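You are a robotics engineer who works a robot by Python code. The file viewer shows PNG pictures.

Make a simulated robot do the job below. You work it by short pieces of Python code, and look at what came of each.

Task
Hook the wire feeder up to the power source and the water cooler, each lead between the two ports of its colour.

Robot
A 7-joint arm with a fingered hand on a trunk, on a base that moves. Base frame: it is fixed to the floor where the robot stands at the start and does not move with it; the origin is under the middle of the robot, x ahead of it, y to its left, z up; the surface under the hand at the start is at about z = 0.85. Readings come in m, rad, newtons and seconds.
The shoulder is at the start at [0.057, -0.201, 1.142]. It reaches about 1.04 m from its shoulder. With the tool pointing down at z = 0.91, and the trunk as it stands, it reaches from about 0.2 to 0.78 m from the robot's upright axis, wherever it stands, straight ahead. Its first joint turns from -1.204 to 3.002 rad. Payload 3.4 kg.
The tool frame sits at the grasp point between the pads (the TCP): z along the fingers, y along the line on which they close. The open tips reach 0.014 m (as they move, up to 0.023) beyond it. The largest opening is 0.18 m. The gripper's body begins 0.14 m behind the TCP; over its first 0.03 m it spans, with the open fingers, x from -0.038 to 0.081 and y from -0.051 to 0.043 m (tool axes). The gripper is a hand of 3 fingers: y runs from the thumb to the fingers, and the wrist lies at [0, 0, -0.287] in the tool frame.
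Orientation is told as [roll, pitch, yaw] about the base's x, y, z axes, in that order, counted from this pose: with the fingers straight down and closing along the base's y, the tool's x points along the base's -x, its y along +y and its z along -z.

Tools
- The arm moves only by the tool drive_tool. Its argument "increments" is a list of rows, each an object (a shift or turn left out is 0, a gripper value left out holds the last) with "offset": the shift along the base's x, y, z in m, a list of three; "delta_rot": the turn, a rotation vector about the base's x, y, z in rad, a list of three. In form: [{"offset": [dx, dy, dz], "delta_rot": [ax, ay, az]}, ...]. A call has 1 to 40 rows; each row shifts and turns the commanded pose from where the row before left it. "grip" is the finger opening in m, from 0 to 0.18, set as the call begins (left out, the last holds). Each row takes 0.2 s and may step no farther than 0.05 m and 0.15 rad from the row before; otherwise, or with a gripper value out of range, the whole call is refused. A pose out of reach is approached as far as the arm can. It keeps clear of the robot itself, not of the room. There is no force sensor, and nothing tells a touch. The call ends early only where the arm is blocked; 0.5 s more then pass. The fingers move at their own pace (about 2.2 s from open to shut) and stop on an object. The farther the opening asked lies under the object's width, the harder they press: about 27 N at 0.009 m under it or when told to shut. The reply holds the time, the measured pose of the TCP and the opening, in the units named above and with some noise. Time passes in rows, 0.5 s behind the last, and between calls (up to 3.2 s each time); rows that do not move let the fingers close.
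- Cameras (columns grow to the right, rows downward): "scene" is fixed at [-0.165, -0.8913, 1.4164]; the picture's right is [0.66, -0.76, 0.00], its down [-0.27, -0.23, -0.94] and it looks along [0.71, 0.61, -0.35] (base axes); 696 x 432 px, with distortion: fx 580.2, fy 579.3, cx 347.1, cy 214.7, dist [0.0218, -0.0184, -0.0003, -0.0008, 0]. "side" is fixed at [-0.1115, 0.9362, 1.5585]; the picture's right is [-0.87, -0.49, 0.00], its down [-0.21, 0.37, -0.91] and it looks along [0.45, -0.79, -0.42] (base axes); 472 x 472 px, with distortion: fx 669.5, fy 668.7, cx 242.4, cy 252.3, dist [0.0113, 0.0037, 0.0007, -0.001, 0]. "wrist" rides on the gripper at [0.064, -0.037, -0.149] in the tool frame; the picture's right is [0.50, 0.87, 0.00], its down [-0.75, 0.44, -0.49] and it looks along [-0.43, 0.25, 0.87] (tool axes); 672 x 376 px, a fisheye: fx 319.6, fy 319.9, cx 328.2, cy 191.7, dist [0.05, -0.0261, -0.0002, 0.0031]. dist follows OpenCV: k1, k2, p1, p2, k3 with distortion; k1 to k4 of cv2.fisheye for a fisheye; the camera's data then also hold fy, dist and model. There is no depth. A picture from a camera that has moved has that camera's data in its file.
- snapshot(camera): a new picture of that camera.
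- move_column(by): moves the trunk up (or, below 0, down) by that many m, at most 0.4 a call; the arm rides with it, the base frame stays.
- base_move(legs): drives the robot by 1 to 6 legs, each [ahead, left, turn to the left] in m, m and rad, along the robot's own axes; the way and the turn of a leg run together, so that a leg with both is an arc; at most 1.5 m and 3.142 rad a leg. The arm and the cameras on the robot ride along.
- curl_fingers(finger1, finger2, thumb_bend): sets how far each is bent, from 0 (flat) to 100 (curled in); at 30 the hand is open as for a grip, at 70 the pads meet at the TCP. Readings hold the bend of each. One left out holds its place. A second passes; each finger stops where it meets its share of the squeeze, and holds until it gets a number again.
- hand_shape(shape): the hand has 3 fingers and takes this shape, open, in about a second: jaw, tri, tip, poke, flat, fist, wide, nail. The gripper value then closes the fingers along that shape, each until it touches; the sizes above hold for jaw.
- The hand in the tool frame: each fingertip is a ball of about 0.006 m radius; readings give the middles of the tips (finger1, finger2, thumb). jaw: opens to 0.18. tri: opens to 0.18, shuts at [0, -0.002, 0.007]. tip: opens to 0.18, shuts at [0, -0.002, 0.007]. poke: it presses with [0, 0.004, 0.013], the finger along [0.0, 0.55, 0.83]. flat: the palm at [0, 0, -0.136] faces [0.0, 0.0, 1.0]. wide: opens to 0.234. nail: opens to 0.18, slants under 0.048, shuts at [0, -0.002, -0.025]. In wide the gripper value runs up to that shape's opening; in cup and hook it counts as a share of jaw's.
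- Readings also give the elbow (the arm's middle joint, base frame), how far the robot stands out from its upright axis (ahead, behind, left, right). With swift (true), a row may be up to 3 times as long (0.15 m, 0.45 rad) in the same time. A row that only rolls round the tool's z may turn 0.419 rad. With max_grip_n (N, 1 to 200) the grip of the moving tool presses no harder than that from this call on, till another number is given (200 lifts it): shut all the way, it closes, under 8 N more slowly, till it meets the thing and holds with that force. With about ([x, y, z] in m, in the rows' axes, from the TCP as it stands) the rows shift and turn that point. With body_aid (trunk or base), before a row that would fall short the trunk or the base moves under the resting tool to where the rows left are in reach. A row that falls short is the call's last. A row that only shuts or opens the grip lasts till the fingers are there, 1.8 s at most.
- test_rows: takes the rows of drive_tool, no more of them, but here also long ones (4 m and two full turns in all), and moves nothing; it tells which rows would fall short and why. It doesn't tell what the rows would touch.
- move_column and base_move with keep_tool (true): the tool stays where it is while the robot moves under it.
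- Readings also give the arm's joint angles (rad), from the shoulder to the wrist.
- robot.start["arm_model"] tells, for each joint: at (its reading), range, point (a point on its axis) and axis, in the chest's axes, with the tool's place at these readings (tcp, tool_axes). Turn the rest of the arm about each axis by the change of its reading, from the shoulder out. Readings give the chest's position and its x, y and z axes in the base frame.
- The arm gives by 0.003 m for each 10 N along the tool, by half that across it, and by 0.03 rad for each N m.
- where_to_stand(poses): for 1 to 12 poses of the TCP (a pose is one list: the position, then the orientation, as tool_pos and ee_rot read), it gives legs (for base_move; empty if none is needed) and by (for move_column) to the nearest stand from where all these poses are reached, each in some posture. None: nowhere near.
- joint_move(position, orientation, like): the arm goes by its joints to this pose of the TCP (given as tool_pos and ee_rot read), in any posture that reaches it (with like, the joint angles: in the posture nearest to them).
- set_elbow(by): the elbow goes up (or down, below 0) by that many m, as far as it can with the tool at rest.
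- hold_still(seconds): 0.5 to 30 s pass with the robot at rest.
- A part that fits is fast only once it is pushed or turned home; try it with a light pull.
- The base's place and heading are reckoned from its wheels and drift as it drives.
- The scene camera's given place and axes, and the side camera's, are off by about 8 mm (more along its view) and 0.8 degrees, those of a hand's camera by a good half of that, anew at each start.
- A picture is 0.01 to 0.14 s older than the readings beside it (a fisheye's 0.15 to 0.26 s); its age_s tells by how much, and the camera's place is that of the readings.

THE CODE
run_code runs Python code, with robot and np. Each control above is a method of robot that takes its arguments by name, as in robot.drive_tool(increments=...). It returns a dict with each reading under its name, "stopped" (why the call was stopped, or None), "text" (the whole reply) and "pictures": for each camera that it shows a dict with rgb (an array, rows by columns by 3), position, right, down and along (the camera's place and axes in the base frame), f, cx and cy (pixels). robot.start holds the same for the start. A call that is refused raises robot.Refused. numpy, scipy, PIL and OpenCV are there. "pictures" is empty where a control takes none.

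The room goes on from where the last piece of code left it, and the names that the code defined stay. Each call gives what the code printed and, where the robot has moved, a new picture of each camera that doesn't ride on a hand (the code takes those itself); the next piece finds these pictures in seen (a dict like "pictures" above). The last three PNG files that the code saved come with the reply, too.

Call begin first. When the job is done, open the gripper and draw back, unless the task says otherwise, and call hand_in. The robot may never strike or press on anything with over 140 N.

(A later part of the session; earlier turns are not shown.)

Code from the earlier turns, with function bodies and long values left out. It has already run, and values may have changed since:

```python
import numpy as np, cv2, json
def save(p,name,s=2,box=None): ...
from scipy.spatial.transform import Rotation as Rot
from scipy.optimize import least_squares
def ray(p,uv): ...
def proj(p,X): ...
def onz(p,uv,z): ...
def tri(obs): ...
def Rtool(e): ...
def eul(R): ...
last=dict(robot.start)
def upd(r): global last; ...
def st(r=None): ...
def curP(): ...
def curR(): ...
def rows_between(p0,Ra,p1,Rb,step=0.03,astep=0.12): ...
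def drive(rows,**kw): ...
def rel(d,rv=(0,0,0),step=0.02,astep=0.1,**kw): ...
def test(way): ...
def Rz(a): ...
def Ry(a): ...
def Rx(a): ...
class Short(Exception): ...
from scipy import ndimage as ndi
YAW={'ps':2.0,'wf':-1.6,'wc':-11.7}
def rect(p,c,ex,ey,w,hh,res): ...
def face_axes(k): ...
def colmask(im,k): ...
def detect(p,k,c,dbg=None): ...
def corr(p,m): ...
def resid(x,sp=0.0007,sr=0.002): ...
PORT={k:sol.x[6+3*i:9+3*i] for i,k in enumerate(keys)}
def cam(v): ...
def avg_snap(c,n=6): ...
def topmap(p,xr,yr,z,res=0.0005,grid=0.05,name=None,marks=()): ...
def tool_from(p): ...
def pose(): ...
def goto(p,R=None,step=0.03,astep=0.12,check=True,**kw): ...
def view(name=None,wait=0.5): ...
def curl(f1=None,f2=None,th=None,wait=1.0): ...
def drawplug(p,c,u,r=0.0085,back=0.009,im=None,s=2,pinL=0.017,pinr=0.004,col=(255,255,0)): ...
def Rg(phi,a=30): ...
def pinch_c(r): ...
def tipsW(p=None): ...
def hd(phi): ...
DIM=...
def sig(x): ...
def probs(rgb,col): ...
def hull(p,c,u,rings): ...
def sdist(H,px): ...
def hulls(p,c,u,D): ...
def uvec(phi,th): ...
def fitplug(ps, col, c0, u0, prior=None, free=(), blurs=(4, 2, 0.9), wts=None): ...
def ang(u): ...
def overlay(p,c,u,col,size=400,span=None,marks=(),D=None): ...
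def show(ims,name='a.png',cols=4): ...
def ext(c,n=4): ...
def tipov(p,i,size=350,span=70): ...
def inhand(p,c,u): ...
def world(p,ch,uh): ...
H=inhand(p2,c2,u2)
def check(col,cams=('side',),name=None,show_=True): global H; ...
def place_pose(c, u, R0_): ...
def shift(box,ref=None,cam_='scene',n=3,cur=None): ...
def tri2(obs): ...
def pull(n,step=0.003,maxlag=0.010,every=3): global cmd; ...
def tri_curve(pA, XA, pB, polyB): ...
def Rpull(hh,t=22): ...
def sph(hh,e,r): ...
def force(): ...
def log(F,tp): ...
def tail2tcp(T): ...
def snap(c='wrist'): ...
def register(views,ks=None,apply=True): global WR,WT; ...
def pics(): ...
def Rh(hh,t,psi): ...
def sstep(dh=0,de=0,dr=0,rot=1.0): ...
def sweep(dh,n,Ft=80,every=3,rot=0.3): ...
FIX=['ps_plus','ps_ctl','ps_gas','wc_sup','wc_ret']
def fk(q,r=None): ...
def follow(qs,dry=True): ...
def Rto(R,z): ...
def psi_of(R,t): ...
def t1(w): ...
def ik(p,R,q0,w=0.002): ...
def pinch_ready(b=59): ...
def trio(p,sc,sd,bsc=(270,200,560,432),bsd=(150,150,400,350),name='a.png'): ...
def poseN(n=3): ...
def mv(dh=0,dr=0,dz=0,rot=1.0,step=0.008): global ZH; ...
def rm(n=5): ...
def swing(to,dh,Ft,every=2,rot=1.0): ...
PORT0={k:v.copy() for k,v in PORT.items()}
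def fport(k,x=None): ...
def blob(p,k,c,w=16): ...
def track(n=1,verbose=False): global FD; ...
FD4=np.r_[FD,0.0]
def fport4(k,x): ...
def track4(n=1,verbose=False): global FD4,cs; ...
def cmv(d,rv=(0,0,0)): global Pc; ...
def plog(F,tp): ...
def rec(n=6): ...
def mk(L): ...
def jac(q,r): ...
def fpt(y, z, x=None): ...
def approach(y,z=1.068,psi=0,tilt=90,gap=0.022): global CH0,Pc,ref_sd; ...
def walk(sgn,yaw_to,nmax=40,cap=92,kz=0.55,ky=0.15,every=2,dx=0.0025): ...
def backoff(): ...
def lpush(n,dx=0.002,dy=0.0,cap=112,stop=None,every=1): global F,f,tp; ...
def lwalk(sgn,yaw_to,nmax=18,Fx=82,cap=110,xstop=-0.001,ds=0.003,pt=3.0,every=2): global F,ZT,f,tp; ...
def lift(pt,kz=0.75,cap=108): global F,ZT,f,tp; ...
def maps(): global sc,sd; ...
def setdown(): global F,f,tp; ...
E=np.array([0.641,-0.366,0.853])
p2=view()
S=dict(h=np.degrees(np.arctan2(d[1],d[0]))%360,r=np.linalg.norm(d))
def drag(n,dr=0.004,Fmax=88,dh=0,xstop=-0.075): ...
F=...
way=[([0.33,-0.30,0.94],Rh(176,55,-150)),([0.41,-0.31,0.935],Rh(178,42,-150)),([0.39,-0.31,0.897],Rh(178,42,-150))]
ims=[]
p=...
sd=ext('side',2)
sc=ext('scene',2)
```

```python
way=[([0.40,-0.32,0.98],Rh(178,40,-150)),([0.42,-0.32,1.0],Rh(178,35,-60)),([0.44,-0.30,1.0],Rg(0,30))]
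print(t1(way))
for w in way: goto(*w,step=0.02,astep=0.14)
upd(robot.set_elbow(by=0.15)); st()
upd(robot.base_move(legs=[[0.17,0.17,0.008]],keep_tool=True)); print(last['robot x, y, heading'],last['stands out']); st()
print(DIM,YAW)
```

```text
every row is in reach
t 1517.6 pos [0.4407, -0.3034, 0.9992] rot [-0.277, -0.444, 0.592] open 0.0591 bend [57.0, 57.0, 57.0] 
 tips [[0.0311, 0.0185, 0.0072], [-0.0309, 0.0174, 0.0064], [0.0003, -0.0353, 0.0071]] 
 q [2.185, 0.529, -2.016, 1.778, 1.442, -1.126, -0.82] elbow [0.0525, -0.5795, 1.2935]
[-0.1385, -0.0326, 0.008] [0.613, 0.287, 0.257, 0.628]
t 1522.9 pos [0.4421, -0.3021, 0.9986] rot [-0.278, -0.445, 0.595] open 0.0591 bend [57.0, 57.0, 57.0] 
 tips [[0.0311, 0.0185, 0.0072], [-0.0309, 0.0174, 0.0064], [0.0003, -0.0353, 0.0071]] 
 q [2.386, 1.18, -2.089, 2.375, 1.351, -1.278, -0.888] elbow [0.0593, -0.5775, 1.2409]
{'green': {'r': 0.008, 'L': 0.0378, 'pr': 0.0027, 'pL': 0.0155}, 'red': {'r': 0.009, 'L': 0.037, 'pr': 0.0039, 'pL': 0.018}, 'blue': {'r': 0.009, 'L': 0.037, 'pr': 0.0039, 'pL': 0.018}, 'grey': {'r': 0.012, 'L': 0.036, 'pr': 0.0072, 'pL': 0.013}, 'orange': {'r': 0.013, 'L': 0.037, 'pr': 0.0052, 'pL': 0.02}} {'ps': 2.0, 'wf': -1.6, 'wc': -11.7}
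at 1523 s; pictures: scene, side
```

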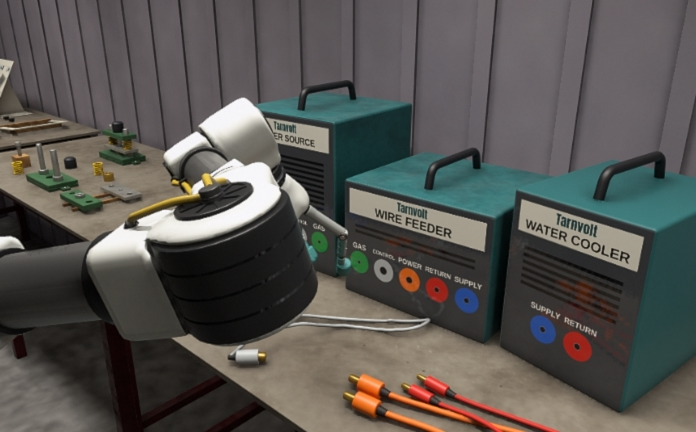

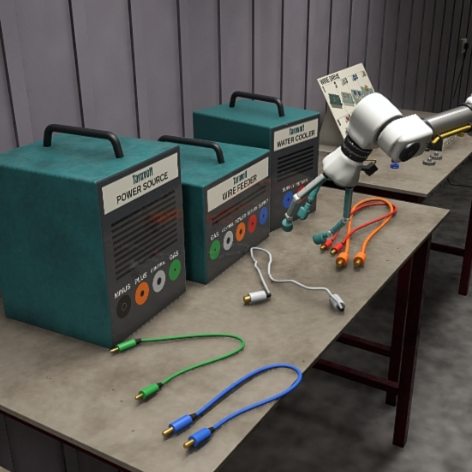

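```python
drive([{}]*2,grip=0.18)
views=[]
for P_,R_ in [([0.50,-0.55,0.99],Rh(175,45,0)),([0.53,-0.42,0.98],Rh(180,42,10)),([0.53,-0.28,0.98],Rh(180,42,10)),([0.53,-0.14,0.98],Rh(180,42,10)),([0.51,-0.02,0.99],Rh(180,42,0))]:
    goto(P_,R_,step=0.025); views.append(view())
x=register(views,FIX,apply=True)
print(track4(3,True)*[1000,1000,1,1])
show([v['rgb'] for v in views],'a.png',2)
```

```text
goto err [0.003  0.     0.0024] 0.003 None
goto err [-0.0034  0.0001  0.0008] 0.005 None
register ['ps_ctl', 'wc_sup', 'wc_ret', 'ps_gas', 'wc_sup', 'ps_plus', 'ps_ctl', 'ps_gas', 'ps_plus', 'ps_ctl', 'ps_gas', 'ps_plus', 'ps_ctl', 'ps_gas'] shift mm [ 0.6707  1.2583 -0.3049] yaw mrad 9.3 rms 0.75
6 [-0.1  0.4 -0.   0.2 -0.  -0.   0.  -0.2 -0.5  0.2  0.3 -2.   0. ]
[-13.9135  -9.9003   2.425   -1.2609]
at 1538 s; pictures: scene, side, a.png
```

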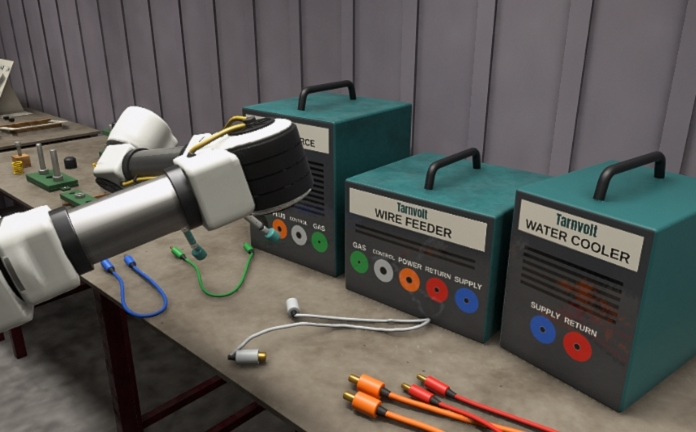

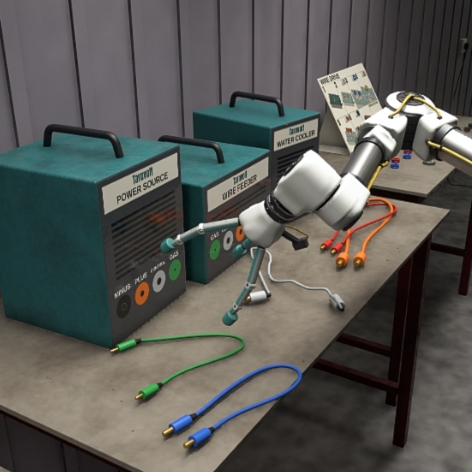

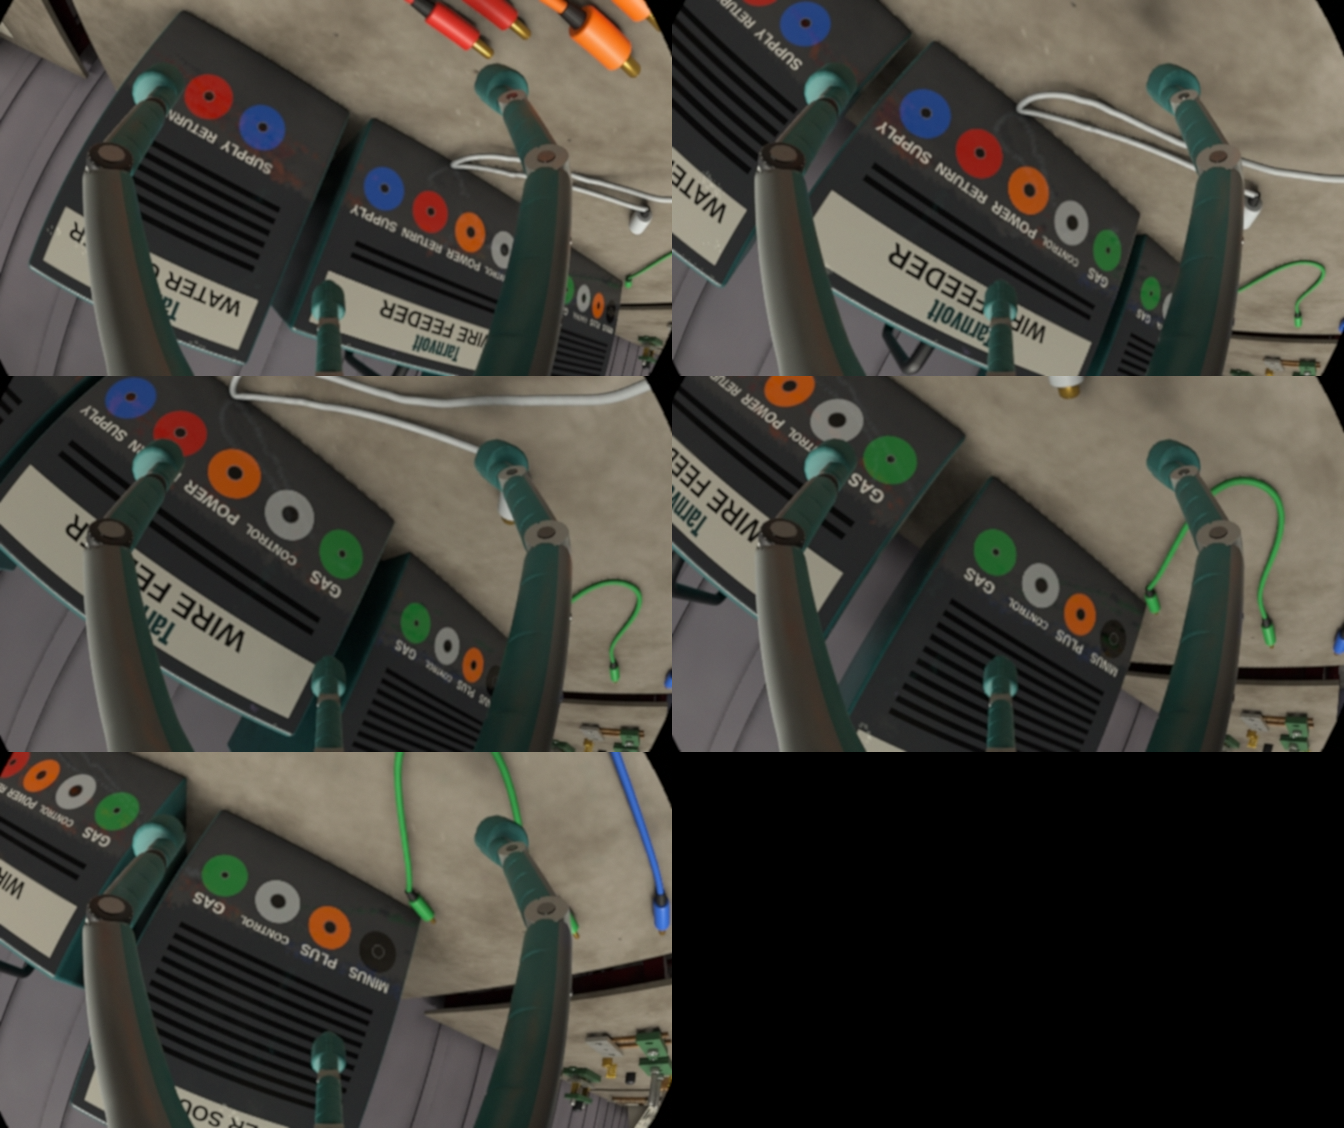

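```python
for k in ['wf_gas','wf_ctl','wf_pow','wf_ret','wf_sup']: PORT[k]=fport4(k,FD4); PORT[k][2]=0.924
YAW.update(ps=2.3,wc=-10.9,wf=-1.4+FD4[2])
views=[view()]
for P_,R_ in [([0.53,-0.16,0.98],Rh(180,42,0)),([0.53,-0.28,0.98],Rh(180,42,0)),([0.53,-0.40,0.98],Rh(180,42,0)),([0.51,-0.53,0.99],Rh(178,45,0))]:
    goto(P_,R_,step=0.025); views.append(view())
register(views,FIX,apply=False)
sd=ext('side',3); sc=ext('scene',3)
WF=['wf_gas','wf_ctl','wf_pow','wf_ret','wf_sup']
O=[]
for p in views+[sd,sc]:
    for k in WF:
        d=detect(p,k,PORT[k])
        if d: O.append((p,k,d[0]))
def mdl(x,k): return np.array([x[0],x[1],x[3]])+Rz(x[2])@np.array([0,0.06*(2-WF.index(k)),0])
so=least_squares(lambda x:np.concatenate([proj(p,mdl(x,k))-uv for p,k,uv in O]),[*PORT['wf_pow'][:2],YAW['wf'],0.924],x_scale=[0.001,0.001,0.3,0.001],loss='soft_l1',f_scale=0.5)
print(len(O),so.x,np.sqrt(np.mean(so.fun**2)))
for k in WF: PORT[k]=mdl(so.x,k); print(k,PORT[k],PORT[k]-PORT0[k])
YAW['wf']=so.x[2]
goto([0.47,-0.24,0.99],Rh(180,15,0),step=0.03); pA=view(); sd=ext('side',3); sc=ext('scene',3)
show([topmap(pA,(0.28,0.68),(-0.45,-0.05),0.8615,0.0005,0.05),topmap(sd,(0.28,0.68),(-0.45,-0.05),0.8615,0.0005,0.05)],'a.png',2)
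```

```text
register ['ps_plus', 'ps_ctl', 'ps_gas', 'ps_plus', 'ps_ctl', 'ps_gas', 'ps_ctl', 'ps_gas', 'wc_sup', 'wc_sup', 'wc_ret', 'ps_plus', 'ps_ctl', 'wc_sup'] shift mm [0.1972 0.8593 0.2474] yaw mrad -5.0 rms 0.58
22 [ 0.6343 -0.3484  0.9058  0.9238] 0.4870355296637595
wf_gas [ 0.6324 -0.2285  0.9238] [-0.0221 -0.0116 -0.0056]
wf_ctl [ 0.6333 -0.2885  0.9238] [-0.0196 -0.0116 -0.0058]
wf_pow [ 0.6343 -0.3484  0.9238] [-0.0172 -0.0116 -0.0058]
wf_ret [ 0.6352 -0.4084  0.9238] [-0.0148 -0.0117 -0.0058]
wf_sup [ 0.6362 -0.4684  0.9238] [-0.0125 -0.0118 -0.0058]
at 1551 s; pictures: scene, side, a.png
```

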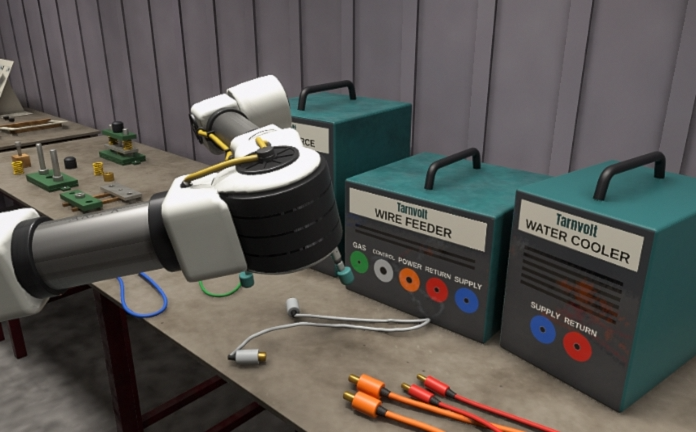

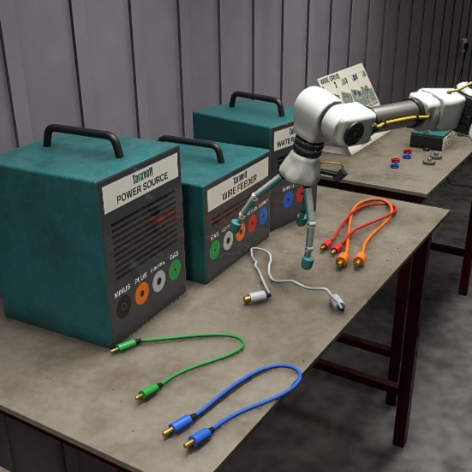

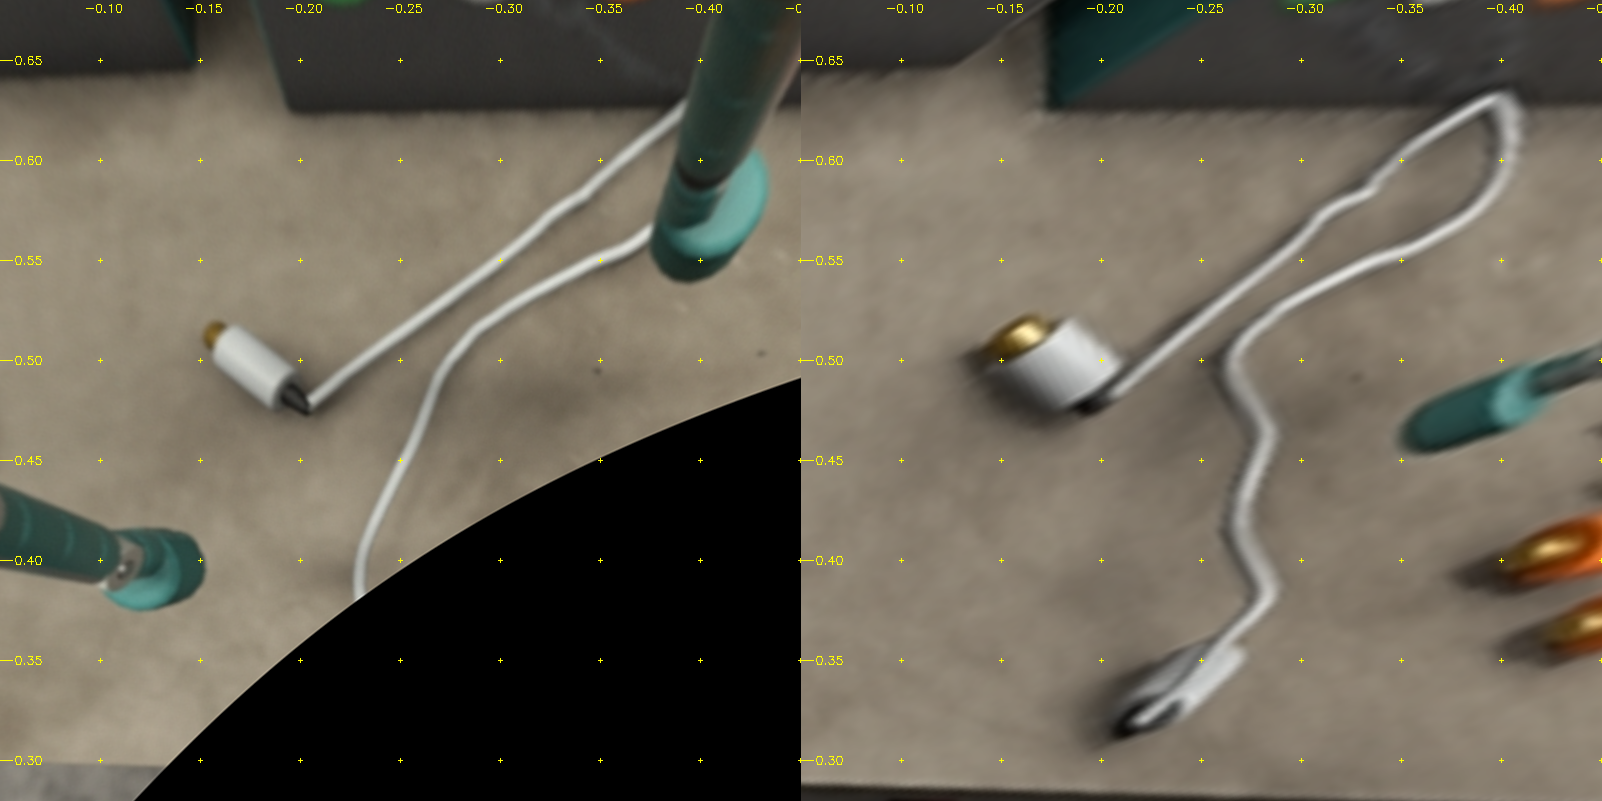

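```python
TZ=0.8495
def lie(col,w=1.0):
    return lambda c,u: np.r_[(c[2]-TZ-DIM[col]['r'])/0.0005*w,u[2]/0.03*w]
def locate(col,c0,phi,cams=('side','scene'),extra=(),w=1.0):
    p=view(); ps=[p]+list(extra)+[ext(c,3) for c in cams]
    c,u,_=fitplug(ps,col,np.array([c0[0],c0[1],TZ+DIM[col]['r']]),uvec(np.radians(phi),0),prior=lie(col,w))
    print('plug',c.round(4),ang(u)); show([overlay(q,c,u,col,330) for q in ps],'a.png',4); save(p,'b.png',1.5)
    return c,u
def hdg(u): return np.degrees(np.arctan2(u[1],u[0]))
def grasp_pose(col,c,u,along=0.018,a=30,zmin=0.8600):
    R=Rg(hdg(u),a); uh=np.array([u[0],u[1],0]); uh/=np.linalg.norm(uh); G=c+along*uh; G[2]=max(G[2],zmin)
    return G-R@pinch_c(DIM[col]['r']),R
pinch_ready(57)
c=np.array([0.485,-0.192,0.8615]); u=uvec(np.radians(48),0)
P_,R_=grasp_pose('grey',c,u)
print(t1([(P_+[0,0,0.05],R_),(P_,R_)]))
goto(P_+[0,0,0.05],R_,step=0.025)
c,u=locate('grey',c,48); st()
tp,tR=pose(); print(tp+np.array(last['fingertips'])@tR.T)
```

```text
every row is in reach
plug [ 0.4838 -0.1923  0.8648] [52.  -3.5]
t 1560.8 pos [0.4919, -0.1914, 0.9126] rot [-0.278, -0.452, 1.419] open 0.0722 bend [100.0, 56.0, 56.0] 
 tips [[-0.0386, -0.0221, -0.0703], [-0.0338, 0.0194, 0.0072], [0.0007, -0.038, 0.0071]] 
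 q [1.763, 1.054, -1.682, 2.107, 1.457, -1.007, -1.831] elbow [0.1328, -0.5532, 1.1746]
[[ 0.4924 -0.1867  0.9953]
 [ 0.4785 -0.1511  0.916 ]
 [ 0.5277 -0.1966  0.915 ]]
at 1561 s; pictures: scene, side, a.png, b.png
```

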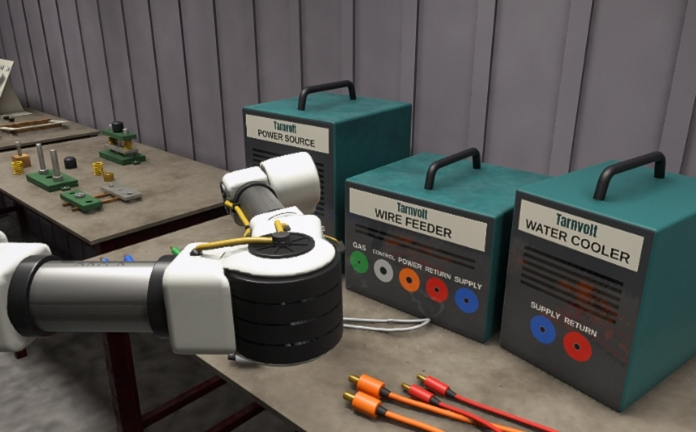

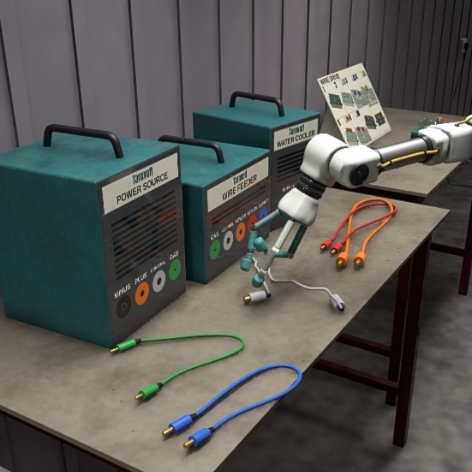

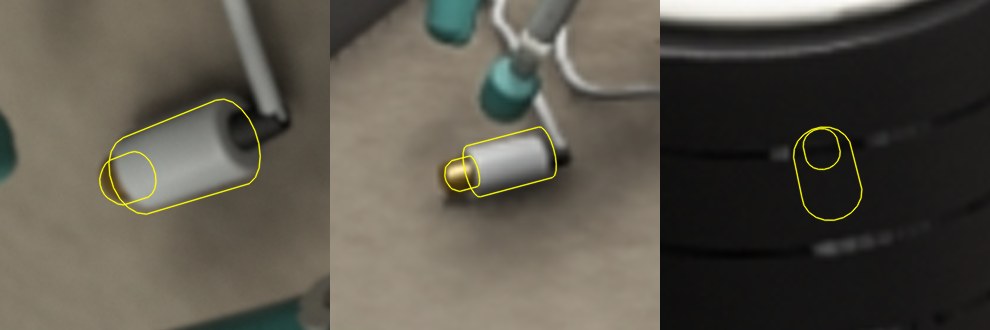

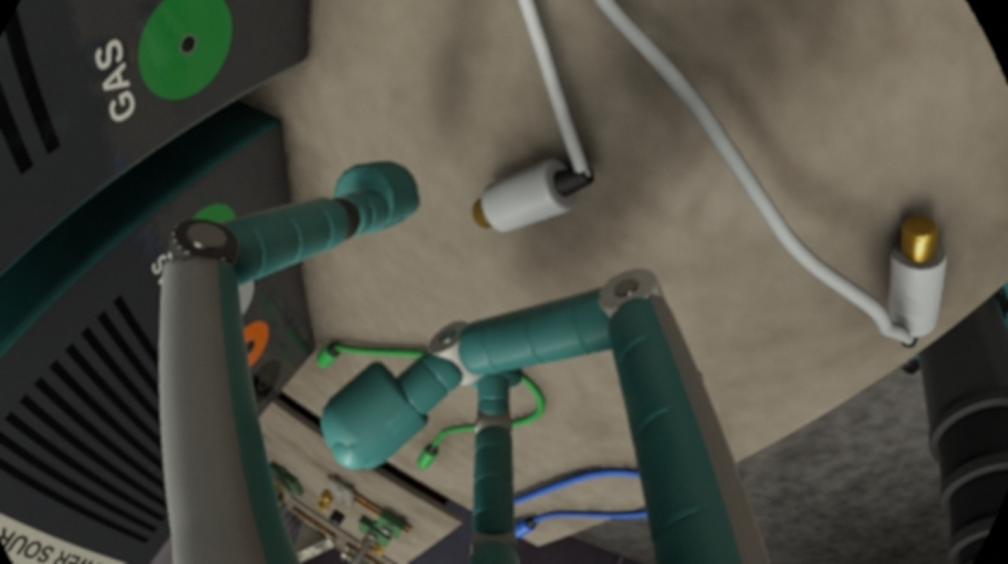

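```python
c,u=locate('grey',c,52,cams=('side',),extra=[pA],w=0.03)
```

```text
plug [ 0.4835 -0.1933  0.8658] [51.8 -4.2]
at 1561 s; pictures: scene, side, a.png, b.png
```

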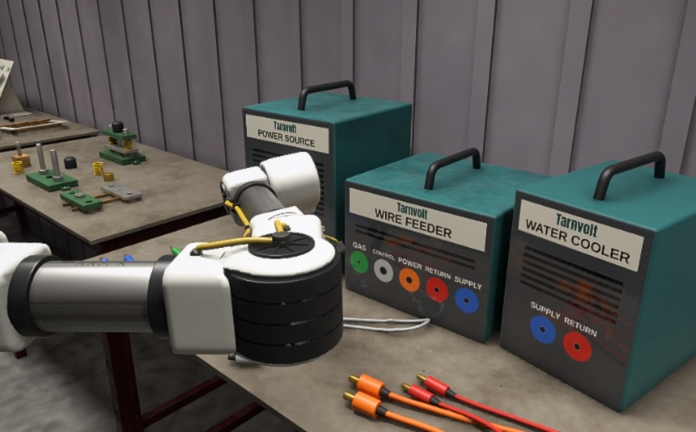

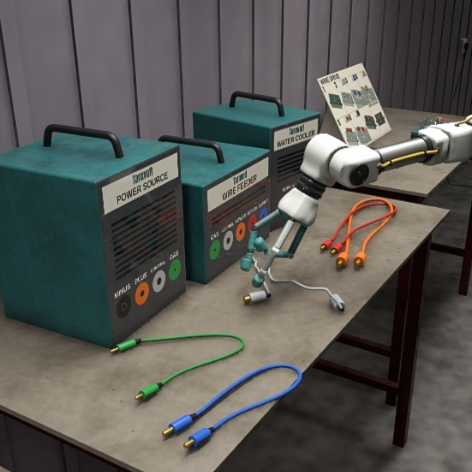

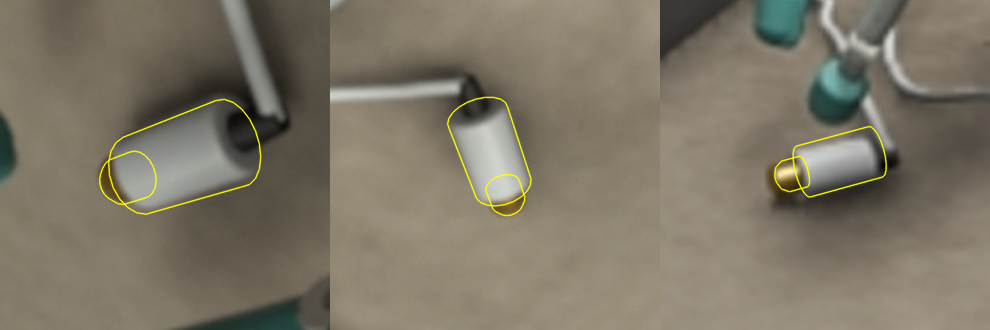

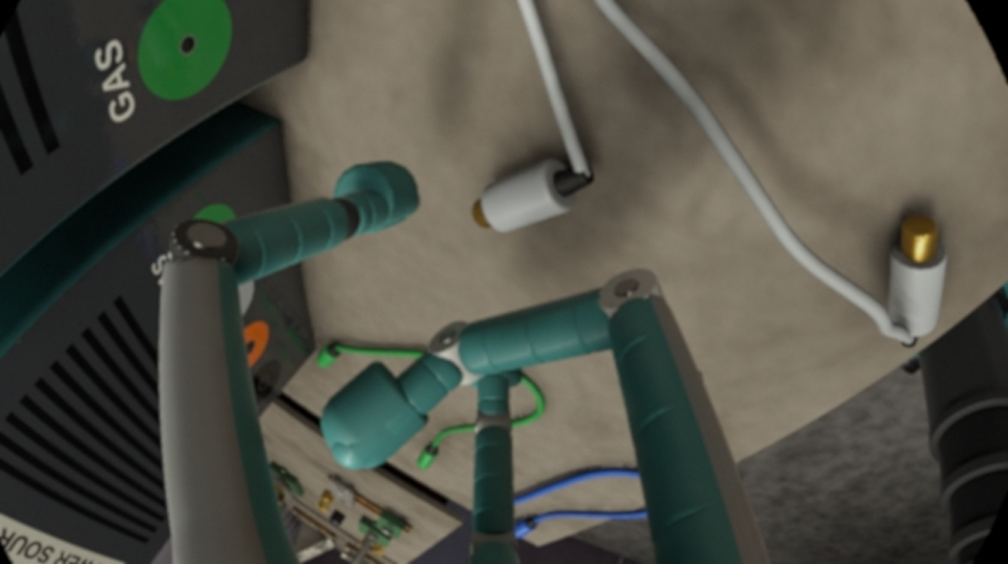

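```python
def tipsW():
    tp,tR=poseN(3); return tp+np.array(last['fingertips'])@tR.T
def gofine(P,R,step=0.008,n=2,tol=0.0008):
    goto(P,R,step=step,astep=0.08)
    for i in range(n):
        tp,tR=poseN(3); e=P-tp
        if np.linalg.norm(e)<tol: break
        rel(e,Rot.from_matrix(R@tR.T).as_rotvec(),step=step)
def pick(col,c,u,close,along=0.018,zc=None,b=60,lift=0.04,a=30):
    global H,ims
    c=c.copy(); u=np.array([u[0],u[1],0]); u/=np.linalg.norm(u); c[2]=TZ+DIM[col]['r'] if zc is None else zc
    P_,R_=grasp_pose(col,c,u,along,a)
    goto(P_+[0,0,0.025],R_,step=0.012); curl(None,b,b,wait=0.5)
    # keep the open tips off the table
    T=P_+np.array(last['fingertips'])@R_.T; P_[2]+=max(0,0.8598-T[1:,2].min())
    goto(P_+[0,0,0.006],R_,step=0.006); gofine(P_,R_,step=0.004)
    p0=view(); print('tips',tipsW()[1:].round(4).tolist())
    curl(None,*close); p1=view()
    rel([0,0,lift],step=0.008)
    H=inhand(p1,c-0.007*u,u); ims=[overlay(p0,c,u,col,300),overlay(p1,c,u,col,300)]
    p,c,u=check(col); show(ims,'a.png',4); save(p,'b.png',1.5)
    return p,c,u
p,c,u=pick('grey',np.array([0.4835,-0.1928,0.8615]),uvec(np.radians(52),0),(72,70),along=0.018)
```

```text
goto err [ 0.0018 -0.0015 -0.0024] 0.005 None
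tips [[0.476, -0.1608, 0.8627], [0.5144, -0.1925, 0.8639]]
t 1572.9 c [ 0.4741 -0.1912  0.9012] ang [60.3 -2.9] hand [ 1.8034 10.9401 -5.189 ] [-0.792  -0.2928  0.5358] tips [[-0.0102, 0.0189, 0.0073], [0.0002, -0.0091, 0.0092]]
at 1573 s; pictures: scene, side, a.png, b.png
```

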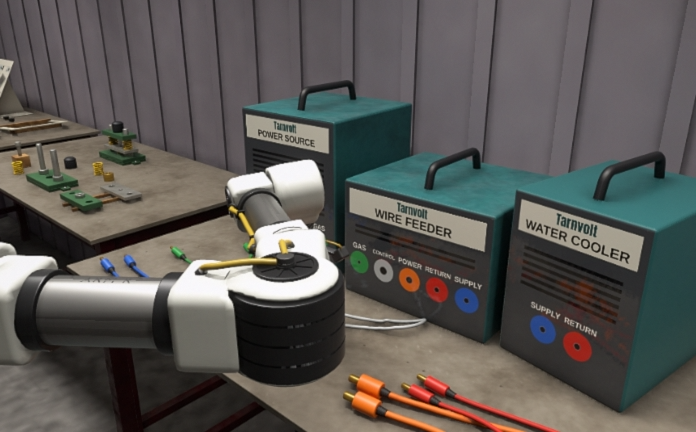

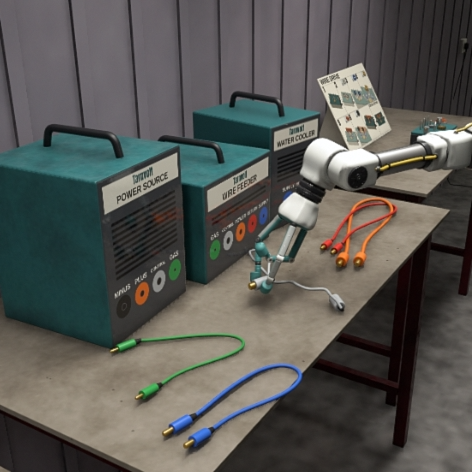

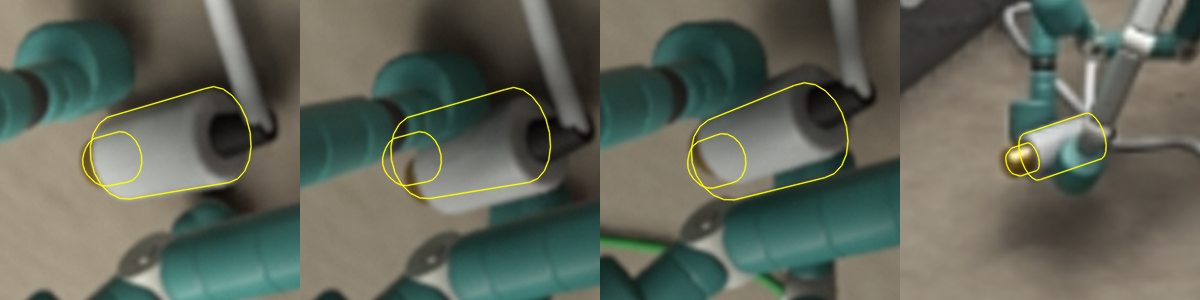

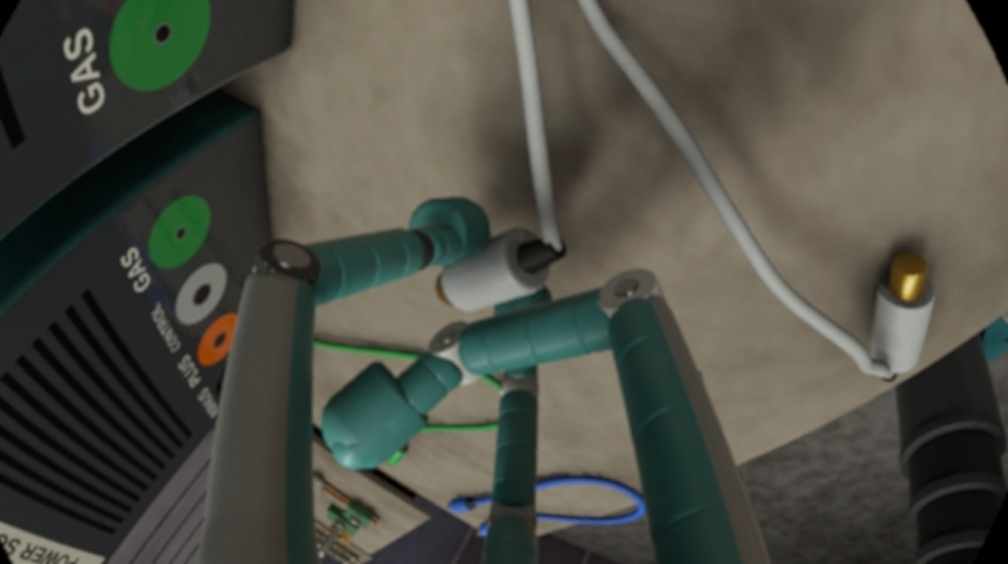

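```python
def nrm(k): return Rz(YAW[k[:2]])@np.array([1.,0,0])
def cyl_pts(p,c,u,r,t0,t1,r1=None,sides=8,caps=(True,True),ncap=16):
    r1=r if r1 is None else r1
    o=p['position']-c; tc=o@u; w=o-tc*u; d=np.linalg.norm(w); w=w/d; v=np.cross(u,w); al=np.arccos(min(r/d,1)); P=[];Q=[]
    for s in(1,-1):
        for f in np.linspace(0.12,0.88,sides):
            e=np.cos(al)*w+s*np.sin(al)*v; X=c+(t0+f*(t1-t0))*u+(r+(r1-r)*f)*e; P.append(X); Q.append(X+((t1-t0)*u+(r1-r)*e)*0.02)
    for t,rr,vis,on in((t0,r,tc<t0,caps[0]),(t1,r1,tc>t1,caps[1])):
        if not on: continue
        A=np.linspace(-np.pi,np.pi,ncap,endpoint=False) if vis else np.linspace(-al*0.85,al*0.85,ncap//2)
        for a in A:
            P.append(c+t*u+rr*(np.cos(a)*w+np.sin(a)*v)); Q.append(c+t*u+rr*(np.cos(a+0.02)*w+np.sin(a+0.02)*v))
    return np.array(P),np.array(Q)
def plug_pts(p,c,u,D):
    P,Q=cyl_pts(p,c,u,D['r'],0,D['L'])
    P2,Q2=cyl_pts(p,c,u,D['pr'],D['L'],D['L']+D['pL']-D['pr']*0.4,sides=5,caps=(False,False))
    return np.vstack([P,P2]),np.vstack([Q,Q2]),len(P)
def edgefit(ps,col,c0,u0,prior=None,its=(3.5,2.5,2,1.5),wts=None,ret=False):
    D=DIM[col]; x=np.r_[c0,np.arctan2(u0[1],u0[0]),np.arcsin(u0[2])]
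    IM=[ndi.gaussian_filter(p['rgb'].astype(float),(0.5,0.5,0)) for p in ps]
    for rg in its:
        data=[]; c,u=x[:3],uvec(*x[3:5])
        for p,im in zip(ps,IM):
            P,Q,nb=plug_pts(p,c,u,D); a=proj(p,P); t=proj(p,Q)-a; t/=np.linalg.norm(t,axis=1)[:,None]; n=np.c_[-t[:,1],t[:,0]]
            R_=rg if p['model']=='fisheye' else max(rg*0.5,1.2); s=np.arange(-R_-0.5,R_+0.51,0.25)
            G=a[:,None,None]+s[None,:,None,None]*n[:,None,None]+np.array([-0.8,0,0.8])[None,None,:,None]*t[:,None,None]
            V=np.stack([ndi.map_coordinates(im[...,k],[G[...,1],G[...,0]],order=3 if False else 1,mode='nearest') for k in range(3)],-1).mean(2)
            V=np.stack([V.mean(-1)*0.6,(V[...,0]-V[...,2])*1.2,(V[...,1]-(V[...,0]+V[...,2])/2)*1.5],-1)
            g=np.linalg.norm(V[:,4:]-V[:,:-4],axis=2); ss=s[2:-2]; g=g*np.exp(-0.5*(ss/(R_*1.2))**2); j=g.argmax(1); gm=g.max(1)
            gg=np.clip(g-0.6*gm[:,None],0,None)*(abs(ss[None]-ss[j][:,None])<1.3); off=(gg*ss).sum(1)/(gg.sum(1)+1e-9)
            ok=(j>0)&(j<len(ss)-1)&(gm>2.5)
            Hb=hulls(p,c,u,D)[0]; tc=(p['position']-c)@u
            if tc<D['L']: ok[nb:]&=sdist(Hb,a[nb:])>1.0
            cen=proj(p,c+((P-c)@u)[:,None]*u); inn=a+(cen-a)/np.linalg.norm(cen-a,axis=1)[:,None]*(2.5 if p['model']=='fisheye' else 1.5)
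            Ci=np.stack([ndi.map_coordinates(im[...,k],[inn[:,1],inn[:,0]],order=1,mode='nearest') for k in range(3)],-1)
            teal=(Ci[:,1]>Ci[:,0]*1.25+3)&(Ci[:,2]>Ci[:,0]*1.15+3)&(abs(Ci[:,1]-Ci[:,2])<0.25*Ci[:,1]); ok&=~teal
            data.append((p,a+off[:,None]*n,n,ok,np.clip(gm/8,0.3,1),nb))
        def res(x):
            c,u=x[:3],uvec(*x[3:5]); out=[]
            for i,(p,m,n,ok,w,nb) in enumerate(data):
                P,_,_=plug_pts(p,c,u,D)
                if len(P)!=len(m): out.append(np.zeros(ok.sum())); continue
                out.append((((proj(p,P)-m)*n).sum(1)*w/0.5*(1 if wts is None else wts[i]))[ok])
            if prior: out.append(prior(c,u))
            return np.concatenate(out)
        so=least_squares(res,x,x_scale=[0.001]*3+[0.03]*2,loss='cauchy',f_scale=1.2,max_nfev=20); x=so.x
    c,u=x[:3],uvec(*x[3:5])
    return (c,u,data) if ret else (c,u)
def ov2(p,c,u,col,pts=None,size=420,span=None,marks=()):
    D=DIM[col]; m=proj(p,c+u*0.02); span=span or (110 if p['model']=='fisheye' else 60); s=size/span
    M=np.array([[s,0,size/2-s*m[0]],[0,s,size/2-s*m[1]]]); im=cv2.warpAffine(p['rgb'],M,(size,size),flags=cv2.INTER_CUBIC)
    im=(255*(im/255.)**0.8).astype(np.uint8)
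    P,_,_=plug_pts(p,c,u,D)
    for a in proj(p,np.vstack([P,c,c-0.014*u,c+(D['L']+D['pL'])*u])): cv2.circle(im,tuple(((a*s+M[:,2])*16).round().astype(int).tolist()),20,(255,255,0),-1,cv2.LINE_AA,4)
    if pts is not None:
        for a in pts: cv2.circle(im,tuple(((a*s+M[:,2])*16).round().astype(int).tolist()),14,(255,0,0),-1,cv2.LINE_AA,4)
    for X in marks: cv2.drawMarker(im,tuple((proj(p,X)*s+M[:,2]).round().astype(int).tolist()),(255,0,255),0,11,1)
    return im
k='ps_ctl'; n=nrm(k); D=DIM['grey']
P_,R_=place_pose(PORT[k]-n*(D['L']+D['pL']+0.06),n,Rg(-10,30))
tp,tR=pose(); way=[(tp+[0,0.01,0.03],tR),((tp+P_)/2+[0,0,0.03],Rot.from_matrix([tR,R_]).mean().as_matrix()),(P_,R_)]
print(t1(way+[(P_+0.075*n,R_)]))
for w in way: goto(*w,step=0.012,astep=0.08)
p=view(); sd=ext('side',4); sc=ext('scene',4); c0,u0=world(p,*H)
c,u,data=edgefit([p,sd],'grey',c0,u0,its=(6,5,4,3,2,1.5),ret=True); print(c,ang(u),inhand(p,c,u),last['fingertips'])
show([ov2(d[0],c,u,'grey',d[1][d[3]]) for d in data]+[ov2(sc,c,u,'grey')],'a.png',3); save(p,'b.png',1.5)
```

```text
every row is in reach
[ 0.5415 -0.0451  0.9204] [4.  0.3] (array([ 0.005 ,  0.0102, -0.0009]), array([-0.8079, -0.264 ,  0.5269])) [[-0.0386, -0.0221, -0.0703], [-0.0096, 0.0195, 0.0073], [-0.0004, -0.0081, 0.0085]]
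at 1579 s; pictures: scene, side, a.png, b.png
```

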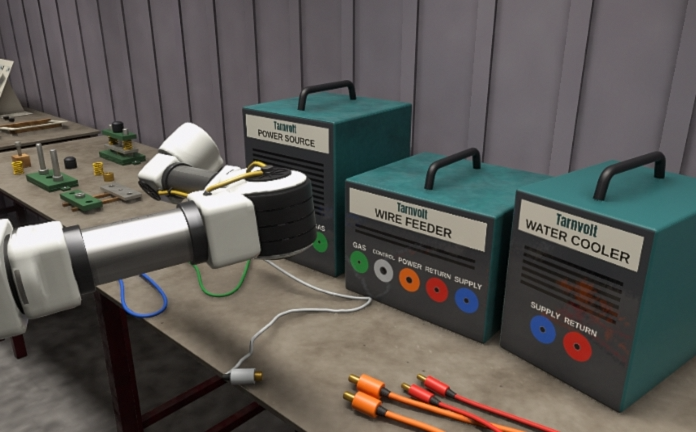

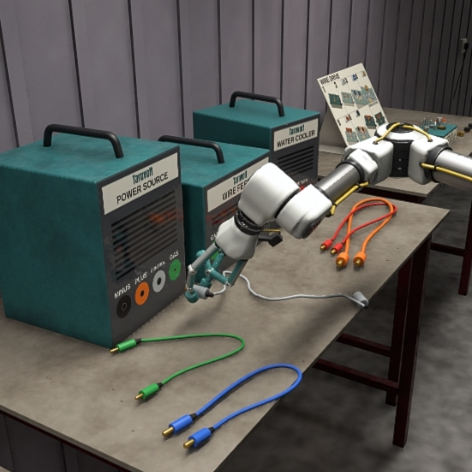

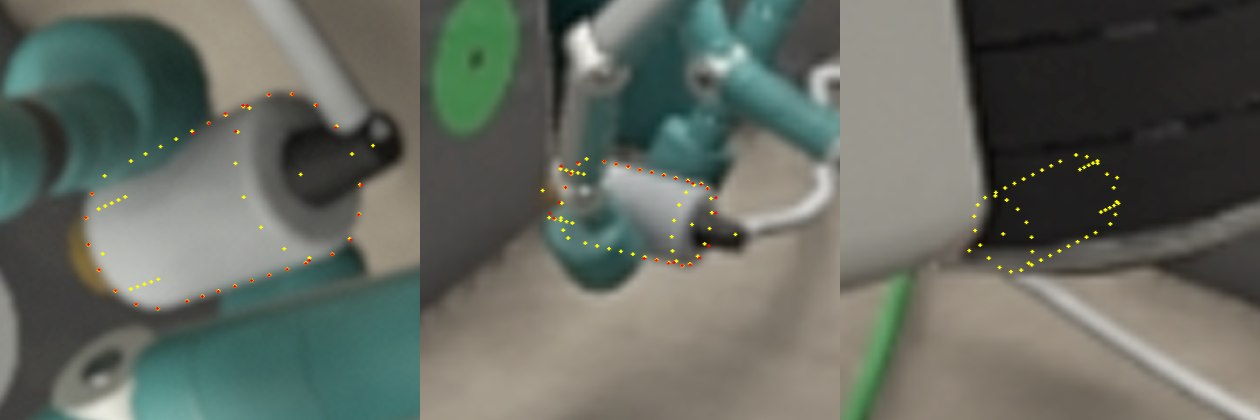

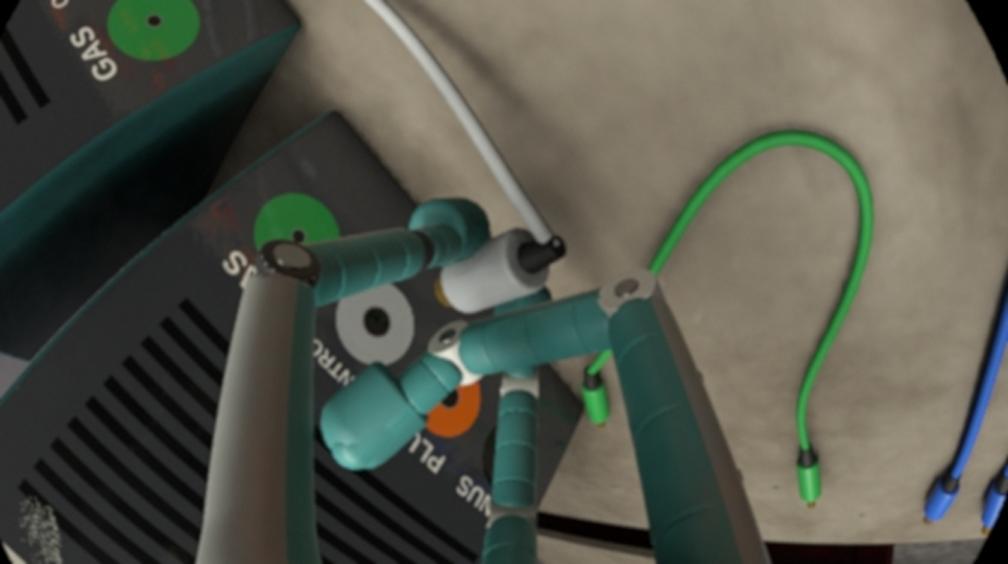

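```python
show([topmap(sc,(0.24,0.68),(-0.45,0.0),0.858,0.0006,0.05),topmap(sd,(0.24,0.68),(-0.45,0.0),0.858,0.0006,0.05)],'a.png',2)
X0=onz(p2,(440,76),0.8615); X1=onz(p2,(500,76),0.8615); print(X0,X1)
ux=(X1-X0)/np.linalg.norm(X1-X0); w=p2['position']-X0; w-=ux*(w@ux); w/=np.linalg.norm(w); v=np.cross(ux,w)
im,X=rect(p2,(X0+X1)/2,ux,v,0.09,0.04,0.0001); im=(255*(im/255.)**0.8).astype(np.uint8).copy()
for i in range(0,91,5): cv2.line(im,(i*10,0),(i*10,12 if i%10 else 25),(255,255,0),1)
for i in range(0,41,5): cv2.line(im,(0,i*10),(12 if i%10 else 25,i*10),(255,255,0),1)
print((p2['position']-(X0+X1)/2)@ux,(p2['position']-X0)@w); save(im,'b.png',1.4)
```

```text
[ 0.3774 -0.2292  0.8615] [ 0.3597 -0.2008  0.8615]
-0.06504828581813923 0.16016123830836207
at 1579 s; pictures: a.png, b.png
```

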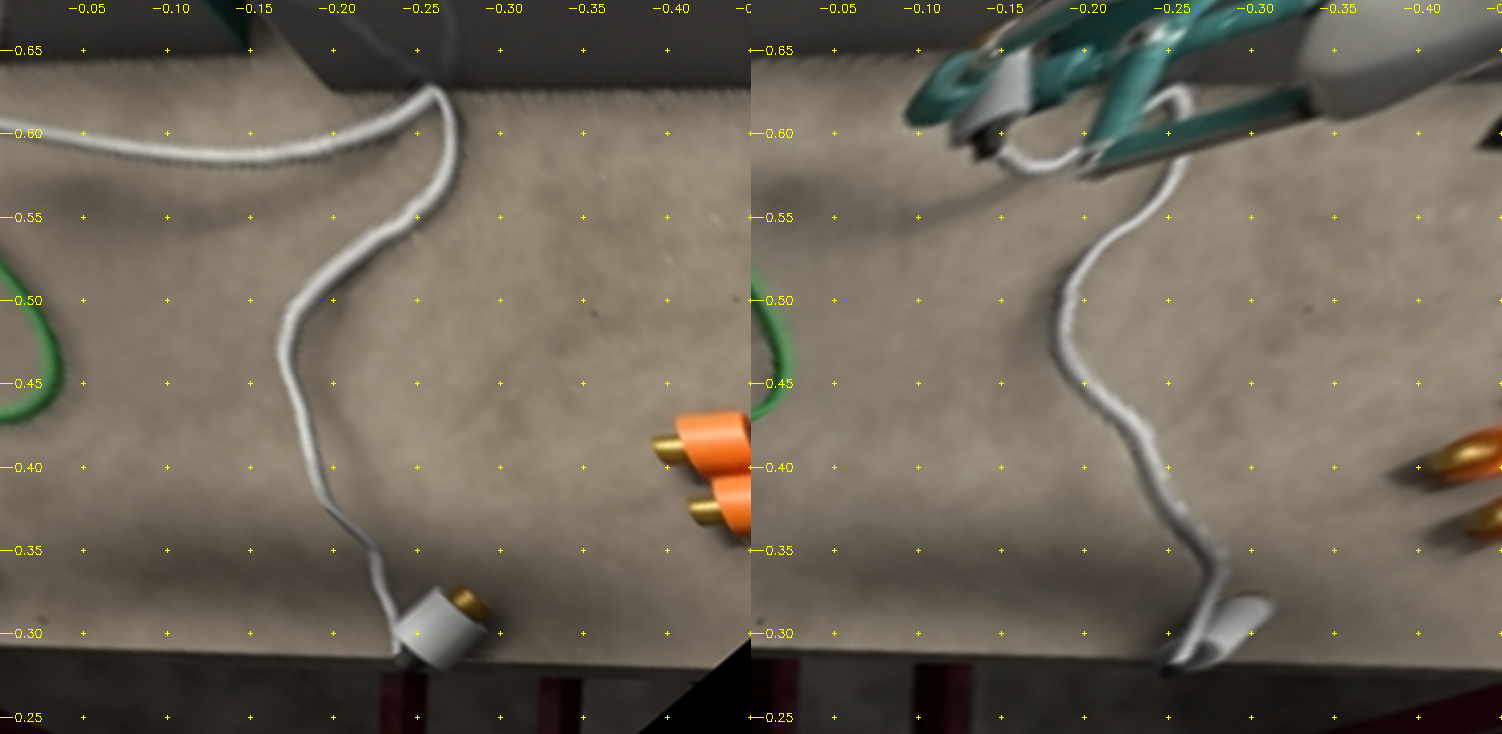

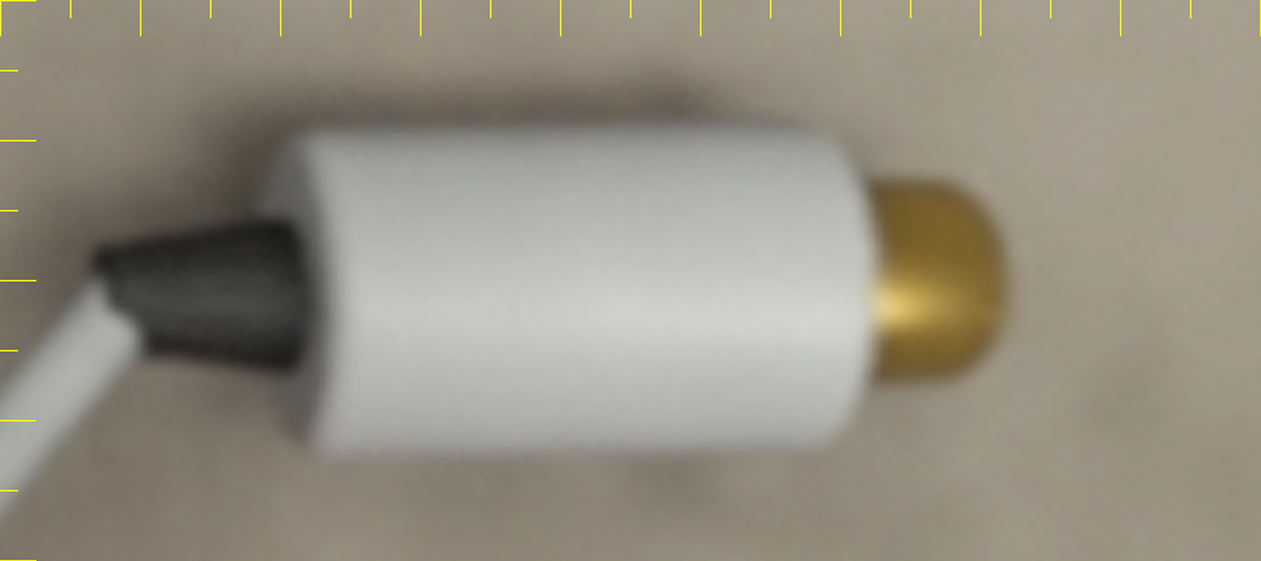

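```python
DIM['grey'].update(r=0.0117,L=0.0365,pL=0.013)
H=inhand(p,c,u); ims=[]
def crop(q,b,s): return cv2.resize(np.ascontiguousarray(q['rgb'][b[1]:b[3],b[0]:b[2]]),None,fx=s,fy=s,interpolation=cv2.INTER_CUBIC)
for d in [(0.01,0.025,0.01),(0.015,0.03,0.02),(0.005,0.04,0.03)]:
    rel(d,step=0.008); sc=ext('scene',1); ims.append(crop(sc,(190,240,400,410),2.4))
show(ims,'a.png',3)
```

```text
at 1583 s; pictures: scene, side, a.png
```

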